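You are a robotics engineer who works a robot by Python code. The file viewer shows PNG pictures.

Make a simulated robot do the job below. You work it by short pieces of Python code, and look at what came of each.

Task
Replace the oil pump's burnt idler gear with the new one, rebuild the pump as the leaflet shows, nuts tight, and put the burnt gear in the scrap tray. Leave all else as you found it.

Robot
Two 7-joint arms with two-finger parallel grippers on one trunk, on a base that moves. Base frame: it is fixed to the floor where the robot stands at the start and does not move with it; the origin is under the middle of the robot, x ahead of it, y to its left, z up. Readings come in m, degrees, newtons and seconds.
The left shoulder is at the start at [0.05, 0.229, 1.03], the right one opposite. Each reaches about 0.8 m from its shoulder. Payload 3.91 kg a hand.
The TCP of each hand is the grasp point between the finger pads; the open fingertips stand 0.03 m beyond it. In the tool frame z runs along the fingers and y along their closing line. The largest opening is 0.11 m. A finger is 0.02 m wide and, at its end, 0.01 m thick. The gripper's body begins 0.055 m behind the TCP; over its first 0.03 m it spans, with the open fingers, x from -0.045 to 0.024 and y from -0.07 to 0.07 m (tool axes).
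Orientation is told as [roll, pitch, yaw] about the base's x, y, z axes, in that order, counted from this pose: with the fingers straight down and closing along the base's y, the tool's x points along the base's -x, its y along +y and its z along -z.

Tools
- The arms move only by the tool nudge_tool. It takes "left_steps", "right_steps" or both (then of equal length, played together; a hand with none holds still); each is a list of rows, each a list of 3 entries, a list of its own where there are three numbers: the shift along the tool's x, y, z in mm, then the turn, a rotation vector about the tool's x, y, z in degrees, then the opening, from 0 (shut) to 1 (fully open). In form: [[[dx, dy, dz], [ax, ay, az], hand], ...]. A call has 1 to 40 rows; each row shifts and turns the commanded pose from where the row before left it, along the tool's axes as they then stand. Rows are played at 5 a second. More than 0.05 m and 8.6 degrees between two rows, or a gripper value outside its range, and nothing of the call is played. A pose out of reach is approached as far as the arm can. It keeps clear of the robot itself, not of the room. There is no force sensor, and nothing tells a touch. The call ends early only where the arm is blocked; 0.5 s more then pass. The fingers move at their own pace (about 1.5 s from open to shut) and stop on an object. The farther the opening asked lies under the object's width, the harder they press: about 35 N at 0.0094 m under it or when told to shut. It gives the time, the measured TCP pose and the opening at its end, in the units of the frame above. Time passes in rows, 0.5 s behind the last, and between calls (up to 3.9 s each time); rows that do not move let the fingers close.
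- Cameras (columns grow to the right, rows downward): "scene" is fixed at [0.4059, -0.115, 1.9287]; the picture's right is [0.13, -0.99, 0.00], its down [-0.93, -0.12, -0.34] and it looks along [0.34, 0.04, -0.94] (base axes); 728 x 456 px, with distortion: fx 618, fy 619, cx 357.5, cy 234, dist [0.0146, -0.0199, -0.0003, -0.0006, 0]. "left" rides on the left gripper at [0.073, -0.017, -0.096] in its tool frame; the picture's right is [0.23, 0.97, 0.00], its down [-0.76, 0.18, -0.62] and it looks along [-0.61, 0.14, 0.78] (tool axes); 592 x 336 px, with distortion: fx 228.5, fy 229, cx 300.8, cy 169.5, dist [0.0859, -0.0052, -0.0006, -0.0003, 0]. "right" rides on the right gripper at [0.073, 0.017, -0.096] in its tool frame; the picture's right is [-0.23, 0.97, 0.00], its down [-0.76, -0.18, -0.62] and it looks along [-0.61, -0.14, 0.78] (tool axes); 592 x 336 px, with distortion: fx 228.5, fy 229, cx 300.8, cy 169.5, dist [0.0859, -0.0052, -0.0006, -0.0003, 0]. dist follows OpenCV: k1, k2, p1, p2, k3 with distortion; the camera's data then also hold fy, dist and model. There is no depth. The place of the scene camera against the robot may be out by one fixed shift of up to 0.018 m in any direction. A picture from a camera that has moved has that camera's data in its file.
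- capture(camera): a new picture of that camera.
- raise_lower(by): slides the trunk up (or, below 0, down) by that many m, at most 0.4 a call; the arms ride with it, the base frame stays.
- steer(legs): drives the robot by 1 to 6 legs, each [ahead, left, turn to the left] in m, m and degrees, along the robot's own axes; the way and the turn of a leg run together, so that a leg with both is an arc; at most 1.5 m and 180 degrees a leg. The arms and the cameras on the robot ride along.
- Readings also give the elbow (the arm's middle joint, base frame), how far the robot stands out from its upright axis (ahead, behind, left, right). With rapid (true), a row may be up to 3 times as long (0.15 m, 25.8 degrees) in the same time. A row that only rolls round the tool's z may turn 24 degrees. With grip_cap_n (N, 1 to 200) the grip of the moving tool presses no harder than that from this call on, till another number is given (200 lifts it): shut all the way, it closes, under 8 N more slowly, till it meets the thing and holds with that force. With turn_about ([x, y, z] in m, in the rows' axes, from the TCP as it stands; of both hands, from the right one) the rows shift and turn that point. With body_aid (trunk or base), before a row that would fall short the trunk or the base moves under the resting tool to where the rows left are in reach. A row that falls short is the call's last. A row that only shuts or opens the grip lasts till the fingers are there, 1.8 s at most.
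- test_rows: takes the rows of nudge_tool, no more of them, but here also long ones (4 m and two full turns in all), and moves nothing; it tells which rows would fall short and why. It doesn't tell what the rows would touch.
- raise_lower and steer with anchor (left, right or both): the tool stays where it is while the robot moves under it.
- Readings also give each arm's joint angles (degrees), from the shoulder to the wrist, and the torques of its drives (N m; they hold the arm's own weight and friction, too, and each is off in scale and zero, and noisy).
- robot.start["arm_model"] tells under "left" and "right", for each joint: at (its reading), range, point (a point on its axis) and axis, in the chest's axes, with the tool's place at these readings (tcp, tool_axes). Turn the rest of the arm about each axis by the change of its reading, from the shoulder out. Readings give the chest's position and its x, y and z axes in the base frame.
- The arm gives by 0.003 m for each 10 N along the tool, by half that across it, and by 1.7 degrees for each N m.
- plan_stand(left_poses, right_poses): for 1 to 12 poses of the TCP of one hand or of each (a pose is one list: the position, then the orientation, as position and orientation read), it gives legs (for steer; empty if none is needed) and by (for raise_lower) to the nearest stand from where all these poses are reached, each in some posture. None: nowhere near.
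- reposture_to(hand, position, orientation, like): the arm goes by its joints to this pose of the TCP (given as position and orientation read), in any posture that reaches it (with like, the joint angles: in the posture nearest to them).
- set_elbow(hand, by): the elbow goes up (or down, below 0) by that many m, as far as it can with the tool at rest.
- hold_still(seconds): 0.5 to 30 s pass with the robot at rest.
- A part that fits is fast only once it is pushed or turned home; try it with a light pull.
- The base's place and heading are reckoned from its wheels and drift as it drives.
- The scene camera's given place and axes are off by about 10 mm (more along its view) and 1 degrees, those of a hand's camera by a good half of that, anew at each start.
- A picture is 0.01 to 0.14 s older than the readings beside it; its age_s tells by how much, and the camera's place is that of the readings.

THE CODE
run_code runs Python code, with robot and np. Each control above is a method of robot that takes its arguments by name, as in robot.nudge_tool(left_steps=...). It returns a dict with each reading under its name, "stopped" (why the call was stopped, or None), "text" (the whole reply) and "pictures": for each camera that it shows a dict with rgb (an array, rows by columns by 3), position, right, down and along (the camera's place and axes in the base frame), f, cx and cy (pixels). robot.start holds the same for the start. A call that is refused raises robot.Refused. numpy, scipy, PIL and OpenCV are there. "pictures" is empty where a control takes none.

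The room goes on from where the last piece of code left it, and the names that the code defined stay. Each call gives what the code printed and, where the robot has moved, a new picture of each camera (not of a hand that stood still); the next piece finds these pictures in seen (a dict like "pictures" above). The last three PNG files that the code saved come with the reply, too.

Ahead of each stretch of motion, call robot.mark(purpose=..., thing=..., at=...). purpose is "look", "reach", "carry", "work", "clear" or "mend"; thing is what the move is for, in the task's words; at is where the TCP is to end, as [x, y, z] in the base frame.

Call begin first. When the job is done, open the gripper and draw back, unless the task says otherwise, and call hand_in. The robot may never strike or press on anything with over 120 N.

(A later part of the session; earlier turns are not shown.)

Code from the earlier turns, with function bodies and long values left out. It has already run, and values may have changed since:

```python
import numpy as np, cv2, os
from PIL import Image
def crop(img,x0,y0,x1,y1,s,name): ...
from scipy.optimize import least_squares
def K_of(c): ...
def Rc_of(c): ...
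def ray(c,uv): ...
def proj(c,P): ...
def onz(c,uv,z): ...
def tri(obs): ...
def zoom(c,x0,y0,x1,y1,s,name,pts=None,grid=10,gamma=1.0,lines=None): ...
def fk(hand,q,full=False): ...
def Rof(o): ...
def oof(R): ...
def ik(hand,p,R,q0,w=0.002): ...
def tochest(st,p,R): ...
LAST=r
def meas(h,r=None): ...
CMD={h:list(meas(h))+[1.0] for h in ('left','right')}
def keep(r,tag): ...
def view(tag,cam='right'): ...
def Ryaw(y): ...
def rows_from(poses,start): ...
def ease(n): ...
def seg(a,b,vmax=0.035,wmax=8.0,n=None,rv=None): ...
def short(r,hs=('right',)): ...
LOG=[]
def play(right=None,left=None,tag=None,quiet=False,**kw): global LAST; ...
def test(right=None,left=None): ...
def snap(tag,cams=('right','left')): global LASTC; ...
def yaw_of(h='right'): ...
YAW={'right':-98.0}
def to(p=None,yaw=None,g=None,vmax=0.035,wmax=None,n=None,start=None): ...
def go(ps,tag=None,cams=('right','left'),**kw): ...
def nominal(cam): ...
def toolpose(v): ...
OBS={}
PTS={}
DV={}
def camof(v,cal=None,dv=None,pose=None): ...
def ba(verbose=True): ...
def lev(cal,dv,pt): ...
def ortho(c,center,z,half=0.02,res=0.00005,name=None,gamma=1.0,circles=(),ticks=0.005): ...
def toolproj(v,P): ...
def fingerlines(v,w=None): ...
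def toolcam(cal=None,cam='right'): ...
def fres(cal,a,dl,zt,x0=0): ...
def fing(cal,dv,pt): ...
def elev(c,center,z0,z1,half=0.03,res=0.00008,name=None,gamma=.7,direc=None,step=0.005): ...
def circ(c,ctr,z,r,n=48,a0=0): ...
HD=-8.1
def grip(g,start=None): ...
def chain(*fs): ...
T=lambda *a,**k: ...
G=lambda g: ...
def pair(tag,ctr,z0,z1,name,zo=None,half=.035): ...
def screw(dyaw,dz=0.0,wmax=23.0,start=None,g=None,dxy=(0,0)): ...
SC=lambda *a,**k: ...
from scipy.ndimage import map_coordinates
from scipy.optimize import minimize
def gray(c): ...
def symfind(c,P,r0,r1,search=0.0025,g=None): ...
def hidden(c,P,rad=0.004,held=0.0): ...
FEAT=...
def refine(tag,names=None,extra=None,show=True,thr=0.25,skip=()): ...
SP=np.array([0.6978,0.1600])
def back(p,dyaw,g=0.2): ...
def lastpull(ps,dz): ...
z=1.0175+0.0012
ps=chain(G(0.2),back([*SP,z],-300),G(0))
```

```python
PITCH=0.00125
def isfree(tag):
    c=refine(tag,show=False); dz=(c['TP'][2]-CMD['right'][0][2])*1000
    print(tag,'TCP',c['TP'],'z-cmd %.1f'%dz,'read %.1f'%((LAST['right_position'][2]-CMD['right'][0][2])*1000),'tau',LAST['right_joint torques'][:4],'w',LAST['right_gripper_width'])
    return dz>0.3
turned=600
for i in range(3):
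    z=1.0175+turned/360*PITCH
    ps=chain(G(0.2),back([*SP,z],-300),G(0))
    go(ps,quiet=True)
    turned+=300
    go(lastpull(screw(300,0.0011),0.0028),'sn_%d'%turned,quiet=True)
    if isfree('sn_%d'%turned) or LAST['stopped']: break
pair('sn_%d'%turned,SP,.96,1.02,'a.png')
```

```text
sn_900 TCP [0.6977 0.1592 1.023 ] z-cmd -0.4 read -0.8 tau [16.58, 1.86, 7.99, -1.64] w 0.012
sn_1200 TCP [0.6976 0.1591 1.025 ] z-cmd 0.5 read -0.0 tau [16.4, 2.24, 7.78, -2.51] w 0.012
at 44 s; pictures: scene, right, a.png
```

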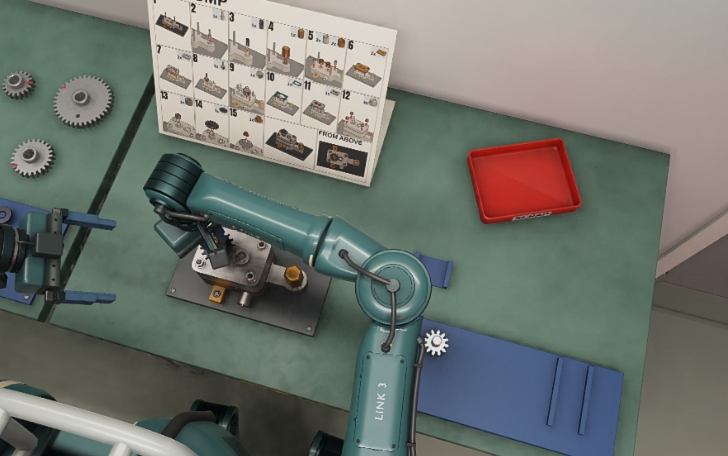

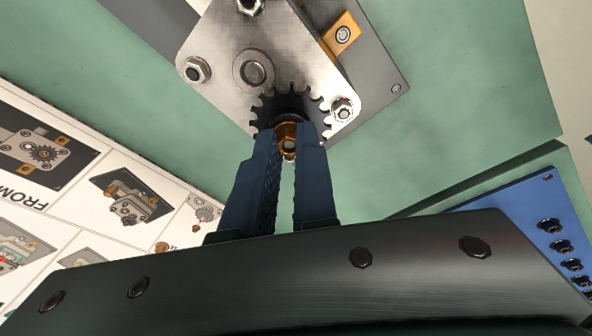

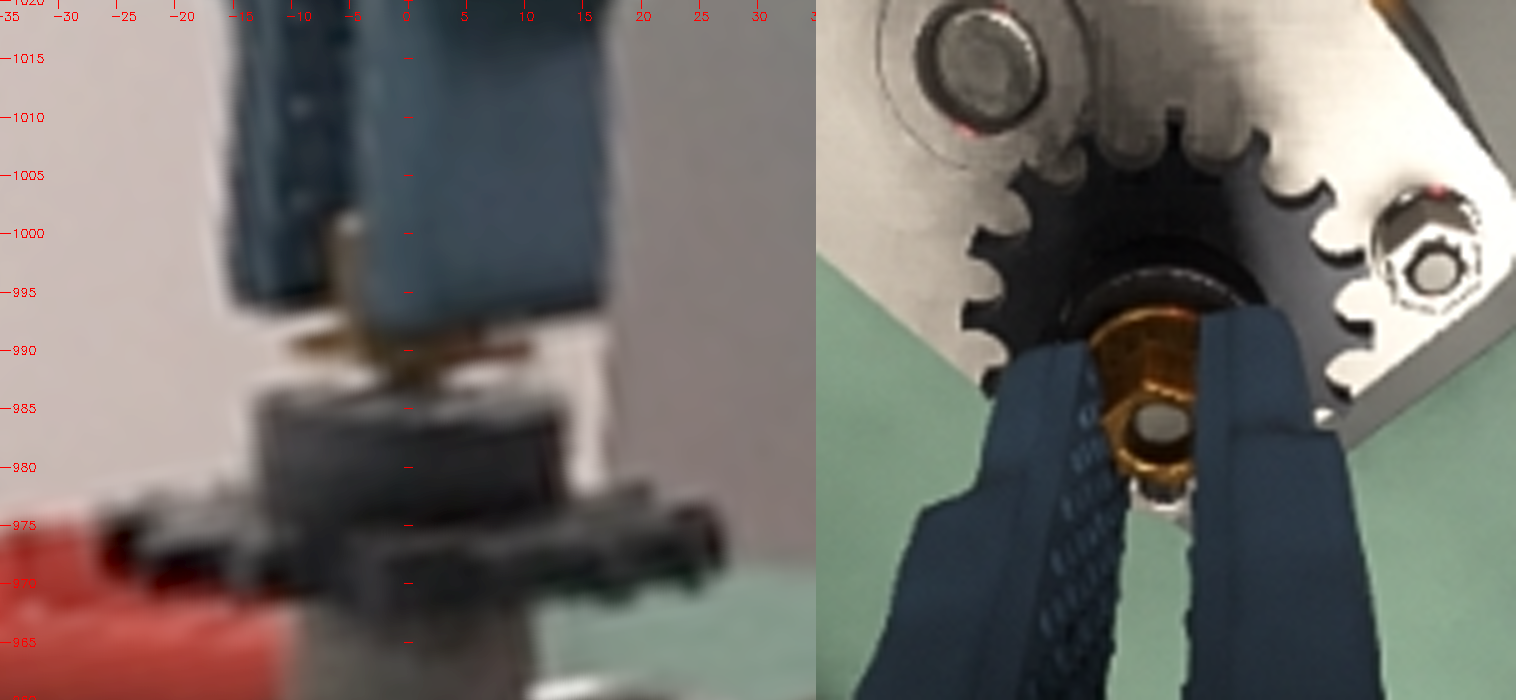

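```python
tags=['in3','sn_grip','sn_300','sn_pull','sn_600','sn_900','sn_1200']
ims=[]
for t in tags:
    a=view(t,'left')['rgb'][115:180,268:312][::-1,::-1]
    ims.append(cv2.resize((255*(a/255.)**.7).astype(np.uint8),None,fx=5,fy=10,interpolation=cv2.INTER_CUBIC))
Image.fromarray(np.hstack(ims)).save('a.png')
for tag,cm,r in LOG:
    if 'right' in cm: print(r['time_s'],cm['right'][0],round(oof(cm['right'][1])[2]),r['right_position'],r['right_joint torques'],r['chest position'])
```

```text
7.6 [0.69 0.11 1.09] -98 [0.6925, 0.1124, 1.0907] [13.54, 3.27, 4.94, -5.15, 0.03, -0.04, 0.06] [0.2752, 0.115, 1.1521]
10.3 [0.69  0.15  1.075] -178 [0.691, 0.1493, 1.0753] [13.57, 5.55, 3.19, -6.81, 0.08, 0.0, 0.1] [0.276, 0.1134, 1.1515]
13.1 [0.6982 0.1595 1.036 ] 112 [0.6986, 0.1595, 1.0379] [13.09, 4.82, 3.83, -6.48, 0.06, 0.01, 0.05] [0.2753, 0.1137, 1.1486]
14.8 [0.6982 0.1595 1.0175] 112 [0.7007, 0.1592, 1.0177] [14.36, 5.01, 3.56, -5.71, 0.03, -0.07, 0.09] [0.2761, 0.1135, 1.1504]
16.2 [0.6982 0.1595 1.0175] 172 [0.7006, 0.1597, 1.0178] [13.77, 4.99, 4.49, -4.56, -0.19, 0.2, 0.05] [0.2761, 0.1138, 1.1504]
19.0 [0.6982 0.1595 1.019 ] 52 [0.6995, 0.159, 1.0196] [15.13, 1.42, 6.17, -2.29, -0.09, 0.18, 0.06] [0.2756, 0.1133, 1.1519]
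19.5 [0.6982 0.1595 1.022 ] 52 [0.6996, 0.1591, 1.0201] [17.45, 1.62, 7.63, -2.65, -0.02, 0.05, 0.09] [0.2757, 0.1133, 1.1518]
24.1 [0.6978 0.16   1.0187] 112 [0.6997, 0.1593, 1.0198] [14.0, 5.67, 3.86, -5.99, 0.01, -0.06, 0.06] [0.2755, 0.1133, 1.1517]
27.6 [0.6978 0.16   1.0224] 52 [0.6992, 0.1603, 1.0209] [17.08, 1.56, 7.41, -2.86, 0.01, 0.26, 0.1] [0.2757, 0.1135, 1.1515]
32.1 [0.6978 0.16   1.0196] 112 [0.6989, 0.1602, 1.0205] [13.82, 5.48, 3.93, -5.62, 0.09, 0.0, 0.05] [0.2764, 0.1143, 1.1493]
35.5 [0.6978 0.16   1.0235] 52 [0.699, 0.1608, 1.0227] [16.58, 1.86, 7.99, -1.64, 0.27, 0.28, 0.07] [0.2764, 0.1137, 1.1512]
40.2 [0.6978 0.16   1.0206] 112 [0.6988, 0.1607, 1.0223] [13.81, 5.54, 3.86, -5.65, 0.03, 0.0, 0.08] [0.2752, 0.1124, 1.1491]
43.6 [0.6978 0.16   1.0245] 52 [0.6997, 0.16, 1.0245] [16.4, 2.24, 7.78, -2.51, 0.02, 0.1, 0.06] [0.2767, 0.1138, 1.1496]
at 44 s; pictures: a.png
```

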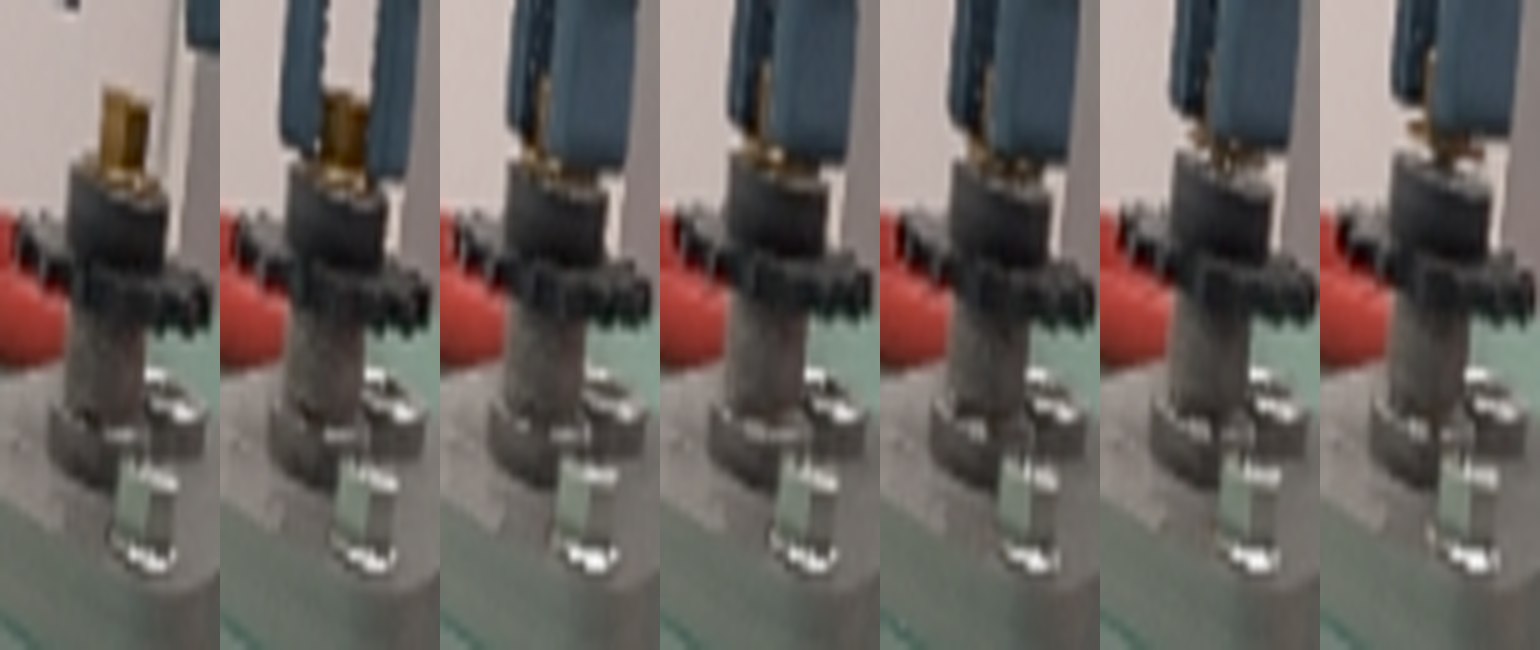

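```python
def isfree(tag,thr=0.6):
    c=refine(tag,show=False); dz=(c['TP'][2]-CMD['right'][0][2])*1000
    print(tag,'TCP',c['TP'],'z-cmd %.1f'%dz,'read %.1f'%((LAST['right_position'][2]-CMD['right'][0][2])*1000),'tau',LAST['right_joint torques'][:4],'w',LAST['right_gripper_width'])
    return dz>thr
for i in range(3):
    z=1.0175+turned/360*PITCH
    ps=chain(G(0.2),back([*SP,z],-300),G(0))
    turned+=300
    ps+=lastpull(screw(300,0.0011,start=ps[-1]),0.0038)
    go(ps,'sn_%d'%turned,quiet=True)
    if isfree('sn_%d'%turned) or LAST['stopped']: break
pair('sn_%d'%turned,SP,.96,1.02,'a.png')
```

```text
sn_1500 TCP [0.6977 0.1589 1.0288] z-cmd 2.3 read 2.1 tau [14.56, 1.55, 6.43, -2.17] w 0.012
at 51 s; pictures: scene, right, a.png
```

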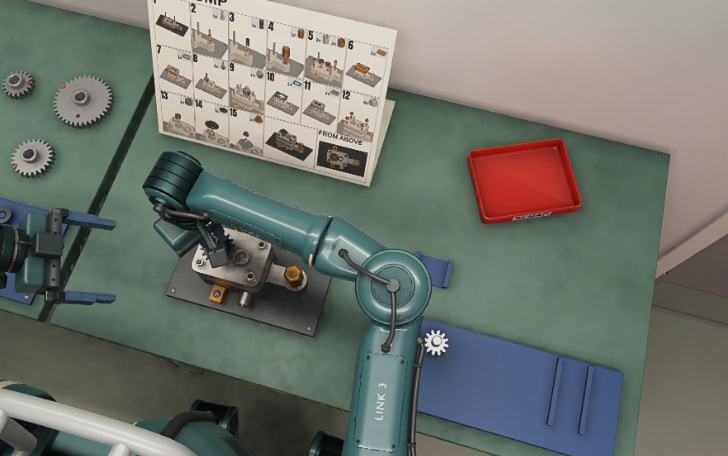

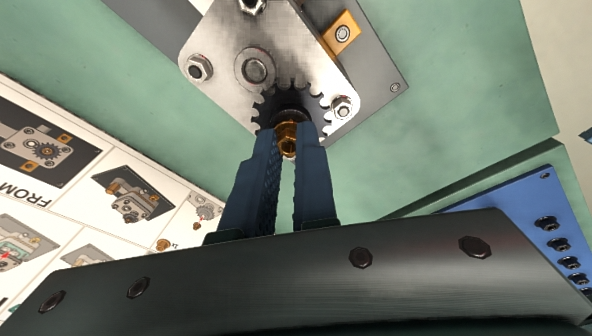

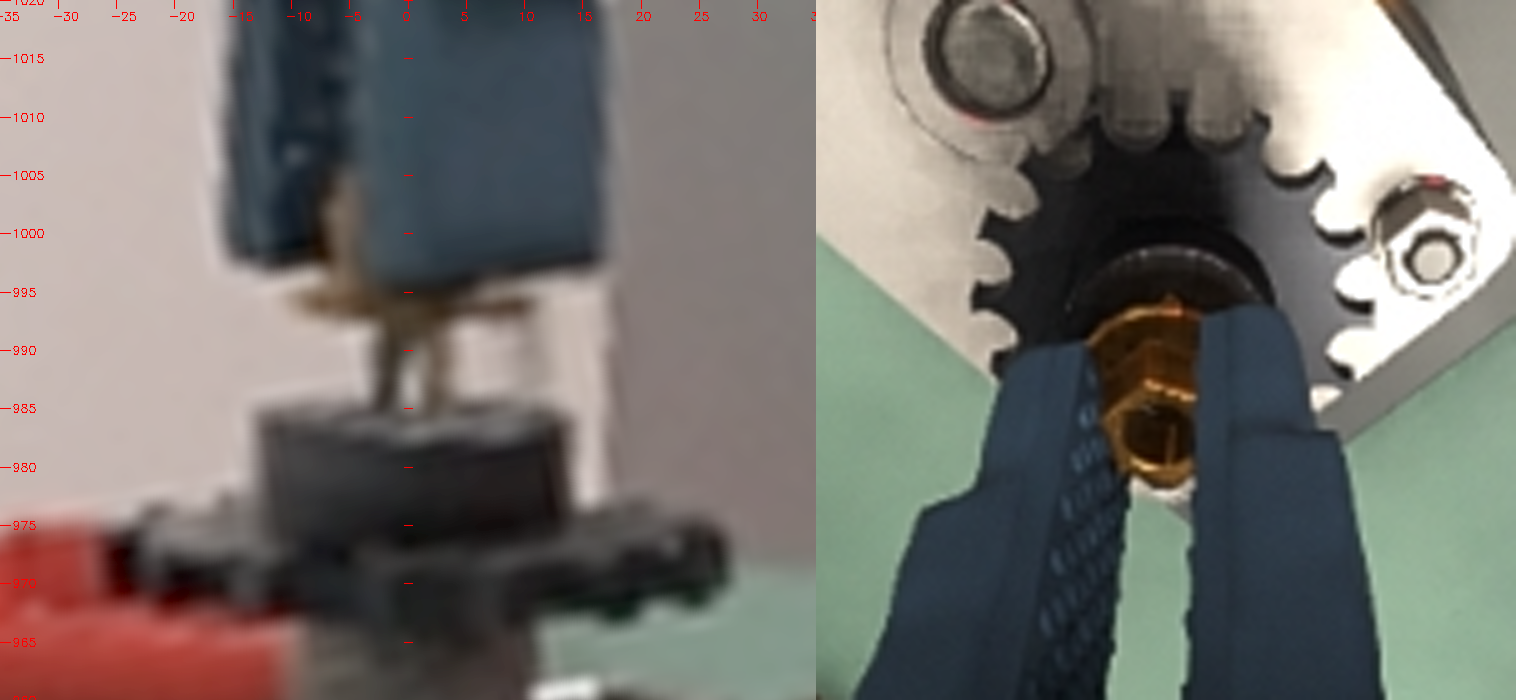

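```python
zoom(view('stand'),0,0,260,130,5.4,'a.png')
zoom(view('start','scene'),345,240,635,456,4.8,'b.png')
a=cv2.resize(view('in1')['rgb'][175:245,235:375],None,fx=5,fy=5,interpolation=cv2.INTER_CUBIC)
zoom(view('in1'),235,175,375,245,7,'c.png')
```

```text
at 51 s; pictures: a.png, b.png, c.png
```

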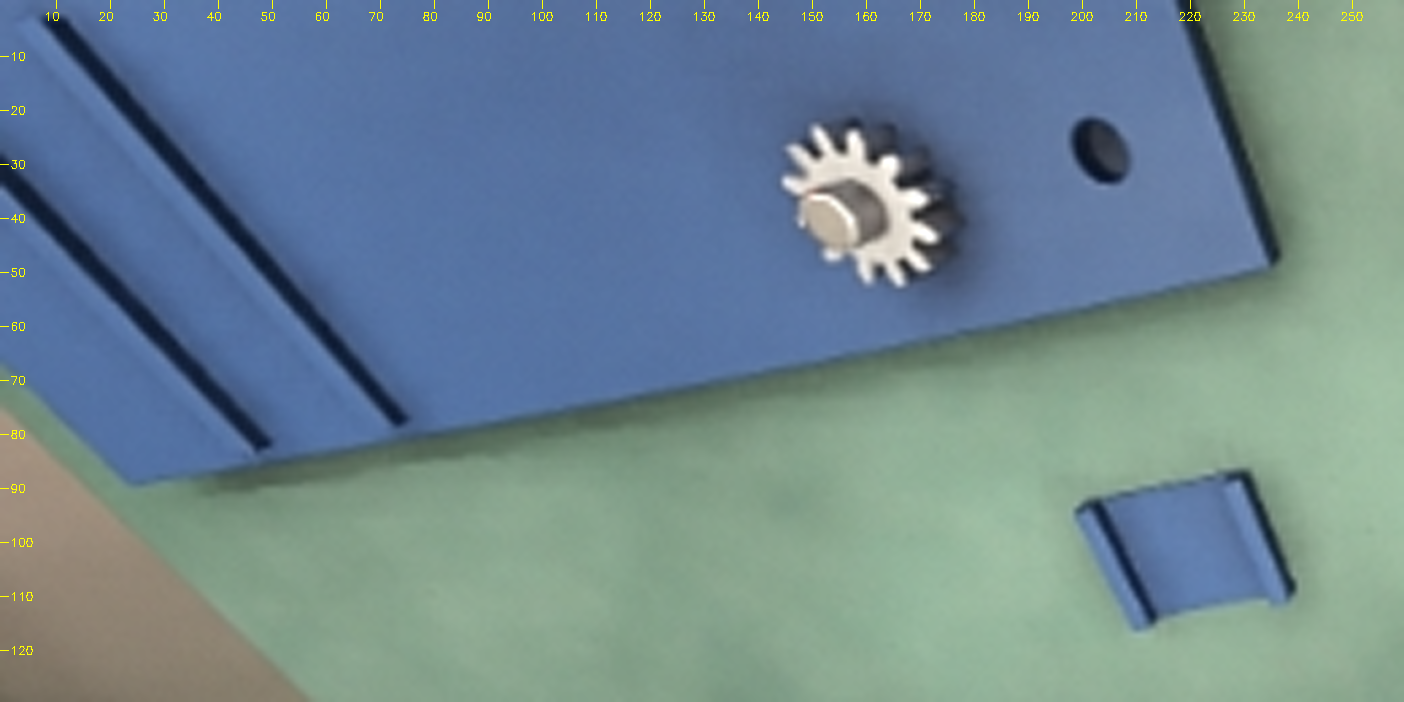

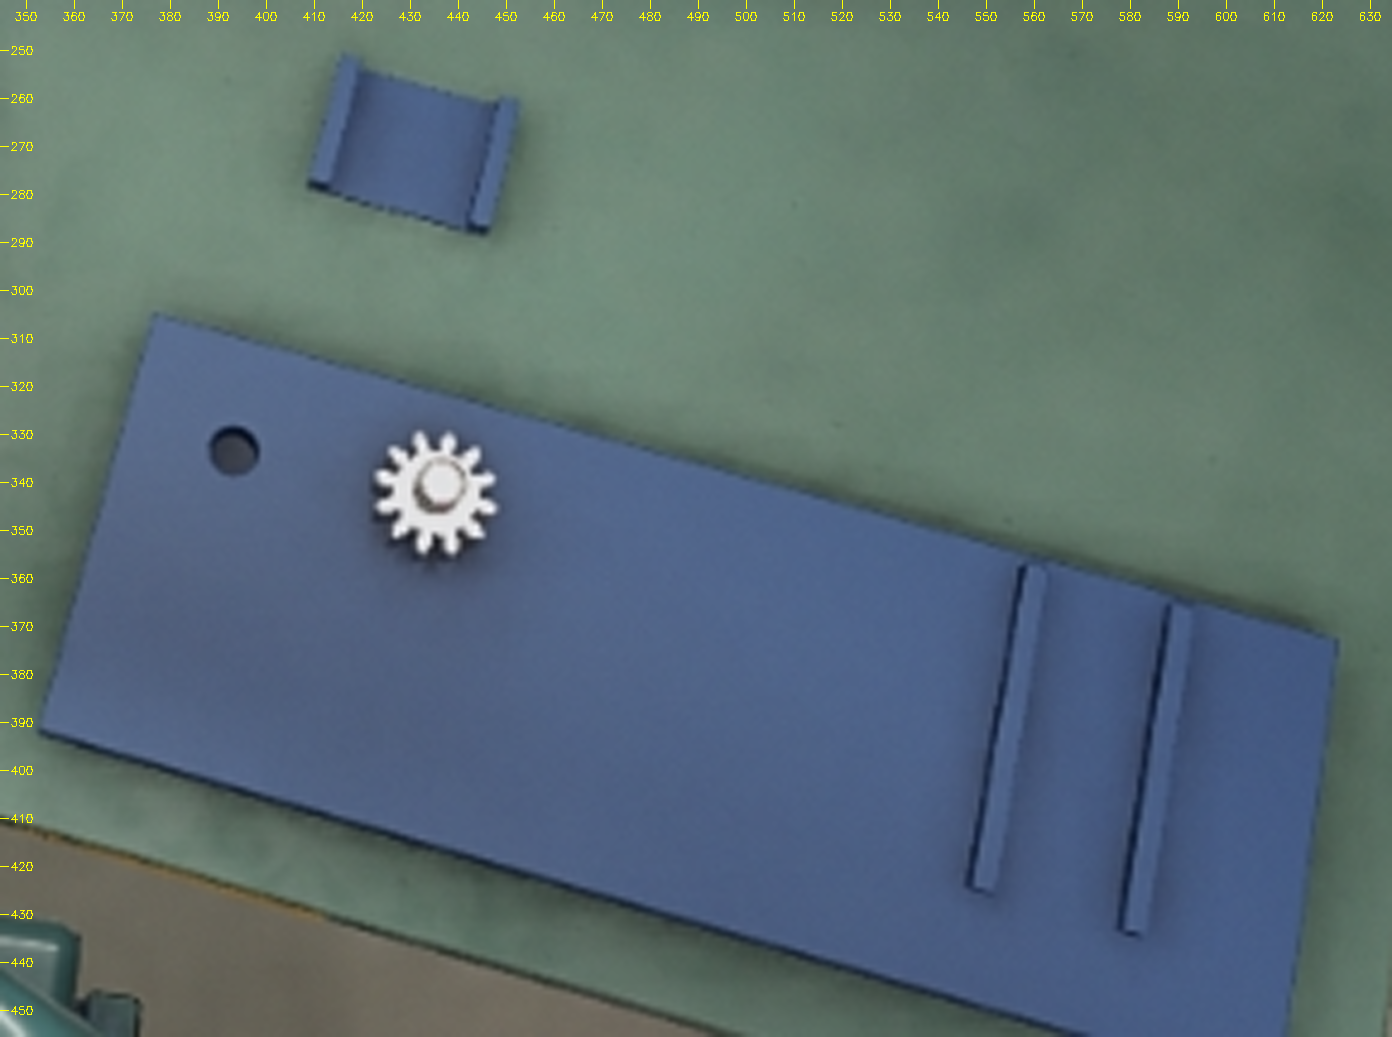

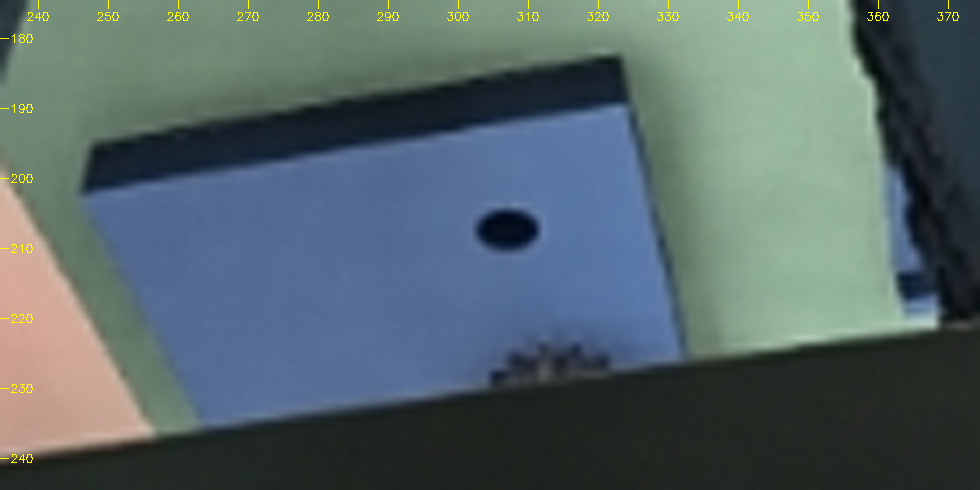

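```python
OBS[('stand','right')].update({'hole':(203.5,27.5),'bFL':(235,49),'bFR':(24,89.6),'gtop':(153.2,40.4),'U1f':(209.5,116.5),'U1n':(198.6,94.2),'U2f':(238.3,111),'U2n':(229.3,88)})
OBS[('start','scene')].update({'hole':(393.3,333.4),'bFL':(376.8,304.6),'bNL':(352.6,391.3),'bFR':(623.4,372.7),'gtop':(436.5,339.9),'U1f':(452.8,260.6),'U1n':(446.6,287),'U2f':(415.8,250.8),'U2n':(408.8,276.8)})
OBS[('in1','right')].update({'hole':(307,207.3),'bFL':(324.1,189.2),'bNL':(246.1,202.2)})
zoom(view('in2'),460,20,592,170,6,'a.png')
ba()
c=camof(view('in1'))
for uv,n in (((323.3,182.5),'bFL'),((247.6,195.3),'bNL')):
    d=ray(c,uv)[0]; t=((PTS[n]-c['position'])[:2]@d[:2])/(d[:2]@d[:2]); print('bench',c['position']+t*d)
```

```text
cost 36.97518230350795 147
right [-5.5  5.5  7.6] [ 0.24  0.24 -0.33] sd [0.3 0.3 0.3]
left [ 4.2 -0.7  2. ] [0.12 0.49 0.16] sd [1.5 1.3 1.5]
scene [  7.8   0.1 -22.9] [ 0.15 -0.76 -0.39] sd [3.3 3.2 3.2]
('in2', 'right') [ 0.6  0.2 -0. ] [ 0.02  0.01 -0.05]
('in1', 'right') [-0.3 -0.1  0.2] [-0.02 -0.02  0.07]
('stand', 'right') [-0.4  0.5 -0.1] [ 0.01  0.05 -0.06]
('stand', 'left') [ 0.1 -0.3 -0. ] [ 0.01 -0.01 -0.  ]
('in1', 'left') [ 0.2  0.2 -0.2] [0.02 0.01 0.02]
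('in3', 'right') [-0.1 -0.6  0.2] [-0.    0.    0.07]
FL [0.7291 0.1815 0.9571] [0.5 0.5 1. ]
FR [0.7169 0.0948 0.9571] [0.5 0.5 1. ]
NL [0.6742 0.1893 0.9571] [0.5 0.5 1. ]
NR [0.662  0.1027 0.9571] [0.5 0.5 1. ]
U1f [ 0.7574 -0.2248  0.8758] [1.3 1.6 2.8]
U1n [ 0.7093 -0.2185  0.8731] [1.1 1.6 2.6]
U2f [ 0.7665 -0.1591  0.8764] [1.3 1.3 3. ]
U2n [ 0.7182 -0.1521  0.8746] [1.1 1.3 2.9]
bFL [ 0.6607 -0.1033  0.88  ] [0.8 1.  1.6]
bFR [ 0.6027 -0.5145  0.8797] [1.6 3.  2.4]
bNL [ 0.5139 -0.0826  0.8798] [1.  1.1 1.6]
cFL [0.7889 0.2391 0.8707] [0.7 0.8 1.4]
cFR [ 0.7513 -0.0258  0.8707] [0.7 0.8 1.4]
cNL [0.633  0.261  0.8707] [0.7 0.8 1.4]
cNR [ 0.5954 -0.0039  0.8707] [0.7 0.8 1.4]
cap [0.6808 0.039  0.938 ] [0.5 0.6 1.2]
gtop [ 0.6063 -0.2051  0.9235] [0.9 1.5 2. ]
hole [ 0.6159 -0.1368  0.8802] [0.8 1.2 1.7]
idl [0.6932 0.1243 0.9524] [0.5 0.5 1.1]
lug [0.6424 0.1689 0.8874] [0.6 0.6 1.5]
sFL [0.7771 0.2298 0.872 ] [0.6 0.7 1.3]
sFR [ 0.7424 -0.0139  0.872 ] [0.7 0.8 1.3]
sNL [0.6418 0.2492 0.872 ] [0.6 0.7 1.3]
sNR [0.6072 0.0056 0.872 ] [0.7 0.7 1.3]
spr [0.6982 0.1596 0.9971] [0.4 0.5 0.9]
('in2', 'right') {}
('in1', 'right') {}
('stand', 'right') {}
('stand', 'left') {}
('in1', 'left') {'NL': [1.2, 0.6]}
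('start', 'scene') {}
('in3', 'right') {}
bench [ 0.6606 -0.1033  0.8621]
bench [ 0.5135 -0.0823  0.8618]
at 51 s; pictures: a.png
```

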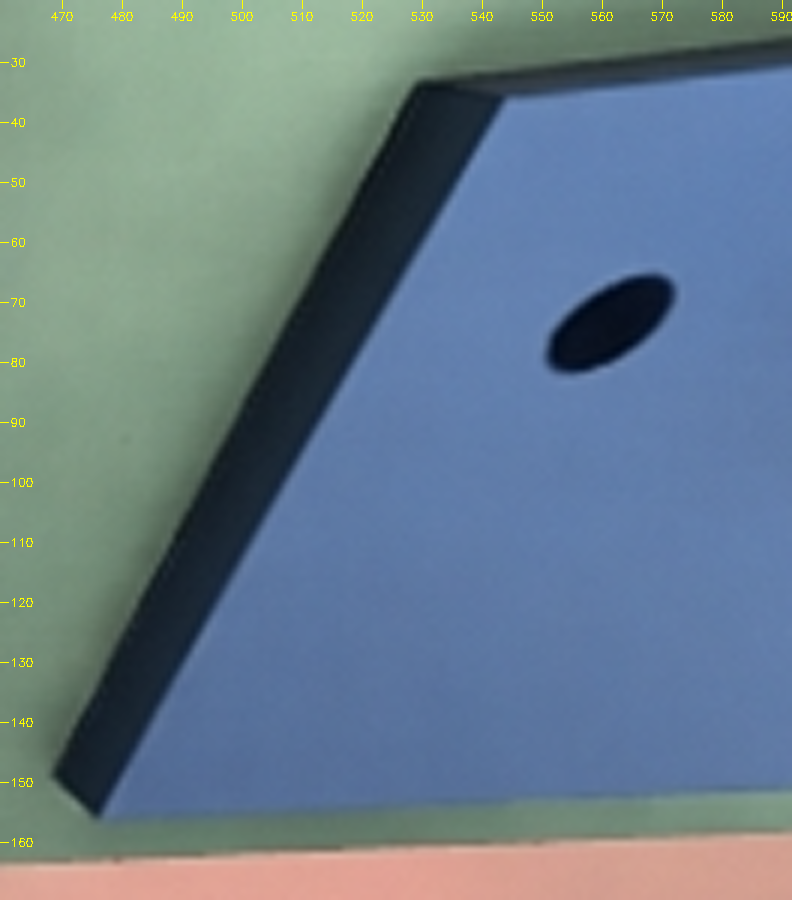

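```python
EU=np.array([np.cos(np.radians(HD)),np.sin(np.radians(HD))]); EV=np.array([-EU[1],EU[0]])
def brd(u,r): return PTS['bNL'][:2]+u*EU-r*EV
ZB=0.880; ZT=0.862
def cur(): return (CMD['right'][0],CMD['right'][1],CMD['right'][2],YAW['right'])
def arc(p1,yaw=None,g=None,ztop=None,vmax=0.04,start=None,h0=None,h1=None,gfrac=(0,1)):
    """flowing hop: leaves upward, arrives downward"""
    a=start or cur(); p0=a[0]; p1=np.array(p1,float); y1=a[3] if yaw is None else yaw; g=a[2] if g is None else g
    ztop=max(p0[2],p1[2])+0.015 if ztop is None else ztop
    d=p1-p0; d[2]=0
    c1=np.r_[p0[:2],ztop]; c2=np.r_[p1[:2],ztop]
    poly=np.array([p0,c1,c1+d*.15,c2-d*.15,c2,p1])
    t=np.linspace(0,1,400)[:,None]; from math import comb
    C=sum(comb(5,i)*t**i*(1-t)**(5-i)*poly[i] for i in range(6))
    s=np.r_[0,np.cumsum(np.linalg.norm(np.diff(C,axis=0),axis=1))]; L=s[-1]
    n=3
    while True:
        e=ease(n); m=np.diff(np.r_[0,e]).max()
        if m*L<=vmax and m*abs(y1-a[3])<=8.45: break
        n+=1
    gs=np.clip((e-gfrac[0])/(gfrac[1]-gfrac[0]),0,1)
    return [(np.array([np.interp(x*L,s,C[:,k]) for k in range(3)]),Ryaw(a[3]+(y1-a[3])*x),a[2]+(g-a[2])*q,a[3]+(y1-a[3])*x) for x,q in zip(e,gs)]
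A=lambda *a,**k:(lambda s:arc(*a,start=s,**k))
PARK={'sn':brd(0.066,0.024)}
robot.mark(purpose="carry",thing="sprocket nut",at=[*PARK['sn'],0.913])
ps=chain(T(CMD['right'][0]+[0,0,.012],vmax=.008),A([*PARK['sn'],0.925],HD,ztop=1.06))
print(len(ps)); print(np.array([x[0] for x in ps]))
test(right=[x[:3] for x in ps])
```

```text
14
[[ 0.6978  0.16    1.0326]
 [ 0.6978  0.16    1.0386]
 [ 0.6949  0.1535  1.0482]
 [ 0.6843  0.1295  1.0542]
 [ 0.6687  0.0942  1.0567]
 [ 0.6531  0.0589  1.0568]
 [ 0.6375  0.0236  1.0552]
 [ 0.6219 -0.0116  1.0513]
 [ 0.6066 -0.0462  1.0437]
 [ 0.5922 -0.0787  1.0288]
 [ 0.5815 -0.103   1.0014]
 [ 0.5768 -0.1135  0.9647]
 [ 0.5759 -0.1155  0.9377]
 [ 0.5759 -0.1157  0.925 ]]
every row is in reach
at 51 s; pictures: scene
```

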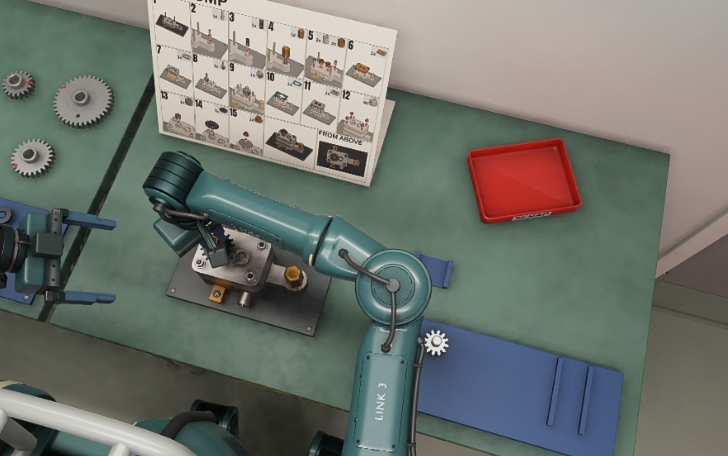

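```python
go(ps,'sn_over')
v=view('sn_over'); c=camof(v)
zoom(v,150,0,450,230,4,'a.png',pts=proj(c,list(PTS.values())))
zoom(view('sn_over','left'),160,60,340,190,6,'b.png',gamma=.7)
```

```text
right t 54.4 pos [ 0.5769 -0.1144  0.9267] ori [-0.1, 0.1, -8.2] w 0.012 | meas-cmd mm [1.  1.3 1.7] deg [-0.1  0.1 -0.1] 
   q [95.5, 55.3, -103.1, 132.6, -93.4, 81.7, -101.8] tau [10.3, -0.19, 5.24, 0.37, 0.02, -0.08, 0.05] stopped None
at 54 s; pictures: scene, right, a.png, b.png
```

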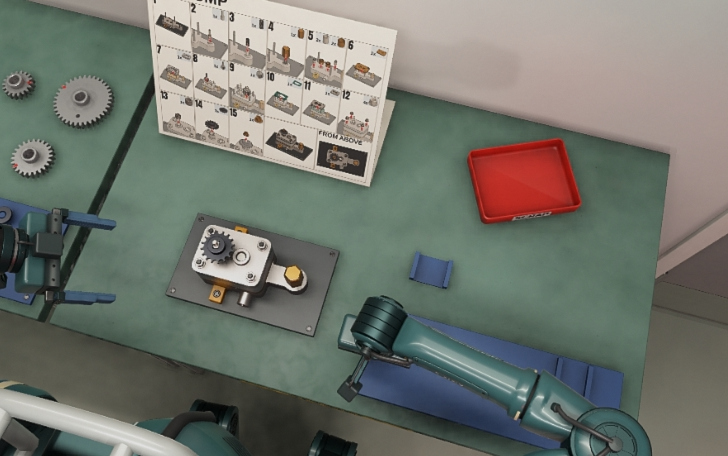

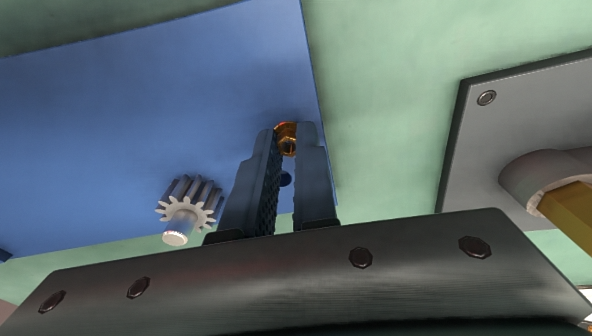

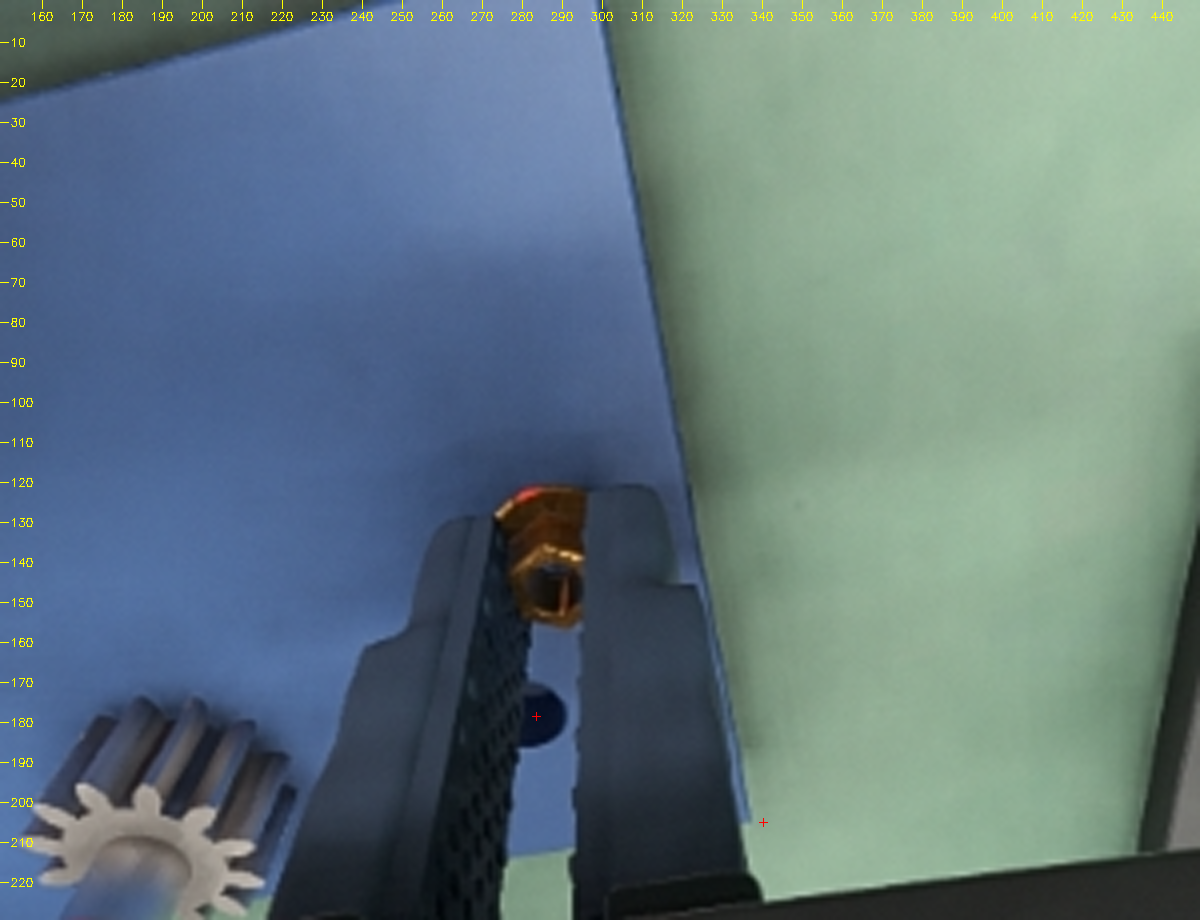

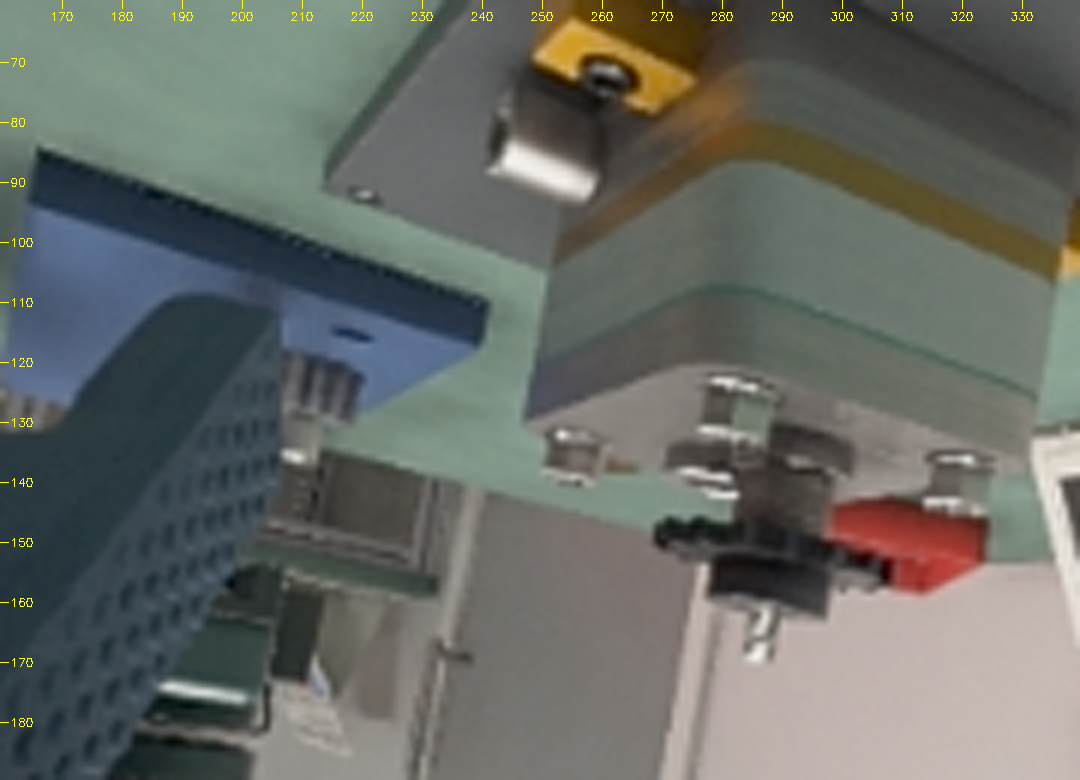

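```python
OBS[('in1','left')].update({'hole':(218.2,115.4),'bFL':(241,117.3),'bNL':(164.8,93.7)})
OBS[('in2','right')].update({'hole':(561.4,73.7),'bFL':(543.7,35.8),'bNL':(476,156.2)})
go(chain(T([*PARK['sn'],0.9125],vmax=.006),G(0.22)),'sn_down',cams=('right',))
PARKZ={'sn':0.9125}; PARKY={'sn':HD}
zoom(view('sn_down'),230,90,350,190,7,'a.png')
robot.mark(purpose="reach",thing="sprocket",at=[*SP,1.007])
ps=chain(T([*PARK['sn'],0.928],vmax=.016),A([*SP,1.04],HD-90,g=0.42,ztop=1.07))
go(ps,'spk_over')
c=refine('spk_over')
ortho(c,SP,.985,.03,.00006,'b.png',gamma=.7)
zoom(view('spk_over'),220,50,370,190,7,'c.png',gamma=.7)
```

```text
right t 55.7 pos [ 0.5758 -0.1149  0.9151] ori [0.0, 0.1, -8.2] w 0.0241 | meas-cmd mm [-0.1  0.8  2.6] deg [ 0.   0.1 -0.1] 
   q [93.8, 55.2, -104.1, 132.2, -95.7, 80.6, -101.8] tau [10.23, -0.21, 5.22, 0.65, 0.08, 0.02, 0.06] stopped None
right t 59.0 pos [0.7    0.16   1.0396] ori [0.0, 0.0, -98.3] w 0.0456 | meas-cmd mm [ 2.2  0.  -0.4] deg [ 0.   0.  -0.2] 
   q [110.1, -3.2, -99.0, 78.7, -68.2, 84.5, -9.6] tau [14.29, 2.74, 6.08, -3.01, 0.14, -0.08, 0.08] stopped None
spk_over TCP [0.699  0.1606 1.0413] [  0.01   0.01 -98.2 ] dv [-0.5  0.8  1.6] sd [0.24 0.26 0.67] {'FL': [-0.2, 0.0], 'NL': [-0.0, -0.4], 'NR': [0.1, 0.2], 'sNR': [0.1, 0.5]}
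at 59 s; pictures: scene, right, a.png, b.png, c.png
```

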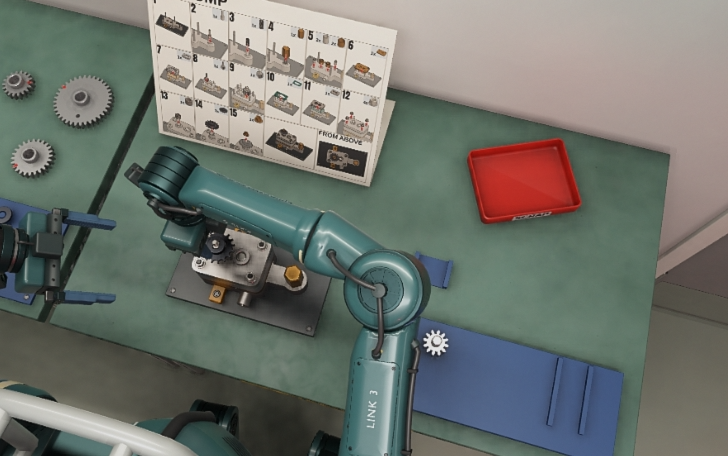

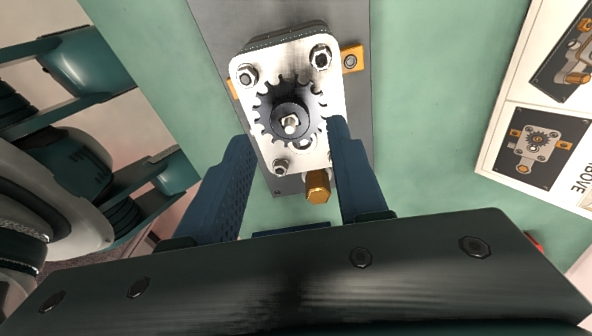

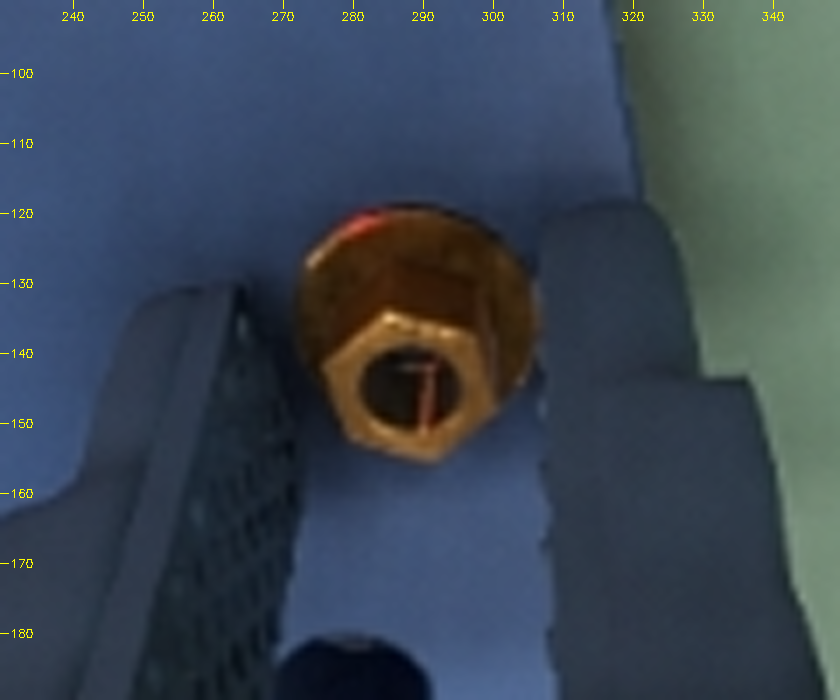

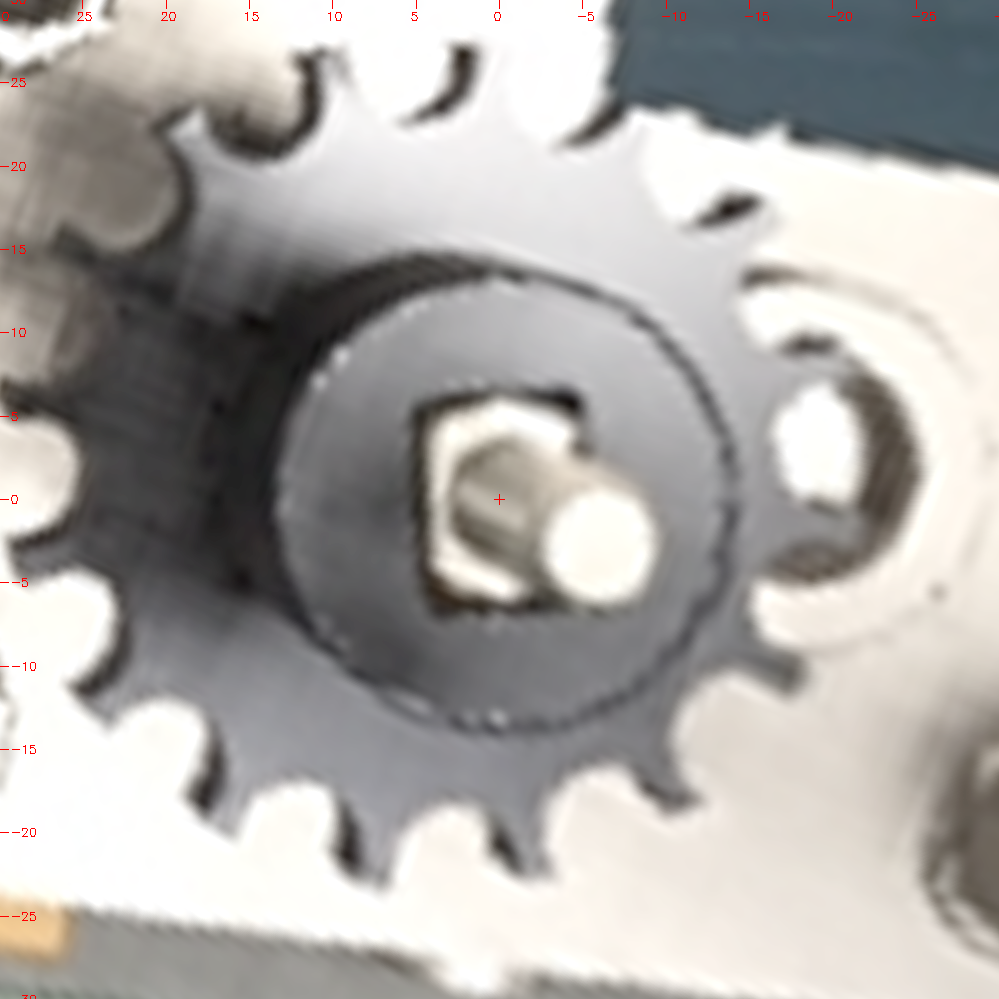

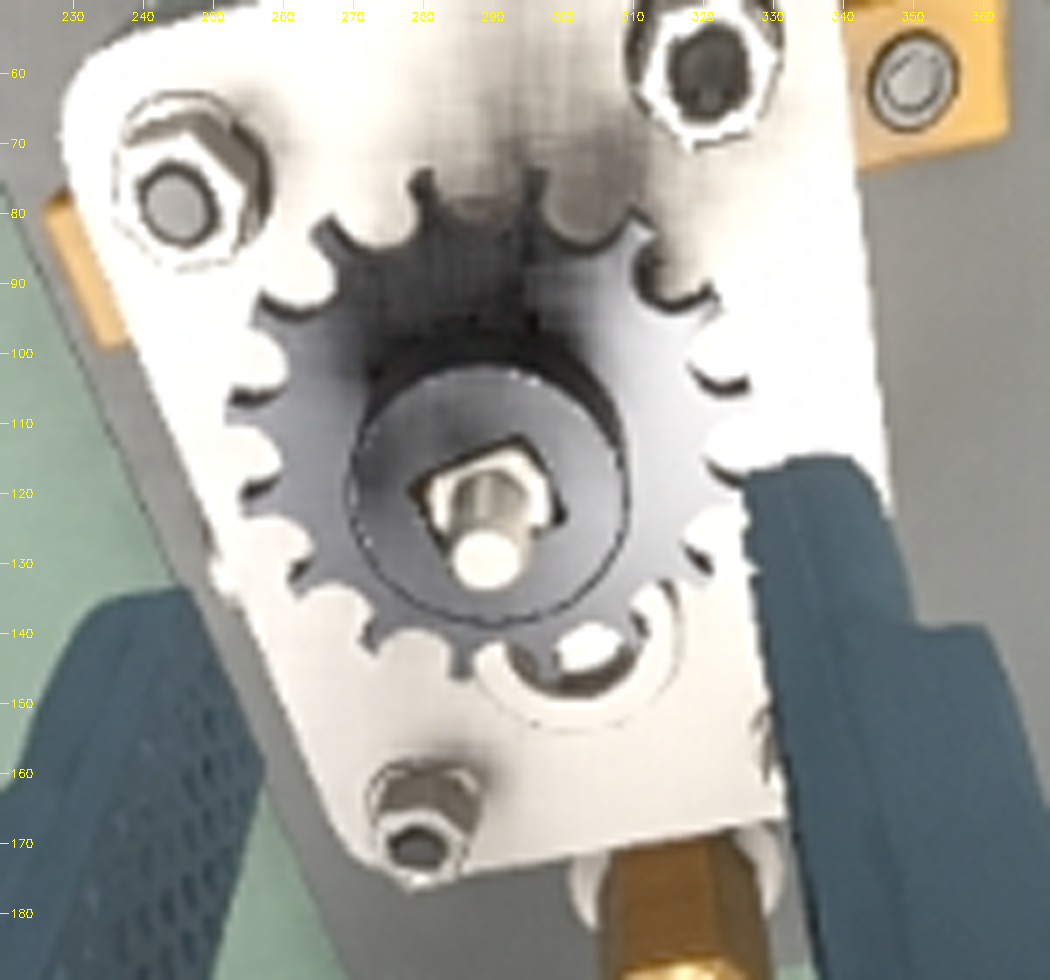

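```python
SPc=np.array([0.6973,0.1594])
go(chain(T([*SPc,1.0053],g=0.36,vmax=.014),G(0)),'spk_grip')
c=refine('spk_grip')
robot.mark(purpose="carry",thing="sprocket",at=[0.765,-0.08,0.898])
go(to([*SPc,1.040],vmax=.008),'spk_up')
c=refine('spk_up')
pair('spk_grip',SP,.945,1.02,'a.png'); pair('spk_up',SP,.945,1.02,'b.png')
```

```text
right t 60.8 pos [0.6985 0.159  1.0062] ori [0.0, 0.1, -98.3] w 0.027 | meas-cmd mm [ 1.2 -0.4  0.9] deg [ 0.1 -0.  -0.2] 
   q [107.1, -3.1, -101.4, 80.5, -70.8, 81.1, -8.4] tau [14.65, 2.29, 5.86, -2.8, 0.07, 0.02, 0.07] stopped None
spk_grip TCP [0.6978 0.1596 1.0065] [ -0.07   0.15 -98.3 ] dv [-0.8  0.9 -0. ] sd [0.18 0.2  0.49] {'FL': [0.0, 0.1], 'NL': [-0.1, -0.2], 'NR': [0.4, 0.9], 'sFR': [-0.2, -0.5], 'sNR': [-0.6, -0.1]}
right t 62.6 pos [0.7    0.1596 1.0409] ori [0.0, 0.1, -98.3] w 0.0269 | meas-cmd mm [2.7 0.2 0.9] deg [ 0.1 -0.  -0.2] 
   q [109.9, -3.0, -98.7, 78.9, -68.5, 84.7, -9.5] tau [14.99, 2.21, 6.2, -3.26, 0.09, -0.07, 0.11] stopped None
spk_up TCP [0.6985 0.1598 1.0412] [ -0.08   0.04 -98.28] dv [-0.9  0.1  0.9] sd [0.23 0.23 0.6 ] {'FL': [-0.1, -0.0], 'NL': [-0.0, -0.2], 'NR': [0.2, 0.4], 'sFR': [-1.5, -0.1], 'sNR': [0.1, 0.3]}
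at 63 s; pictures: scene, right, a.png, b.png
```

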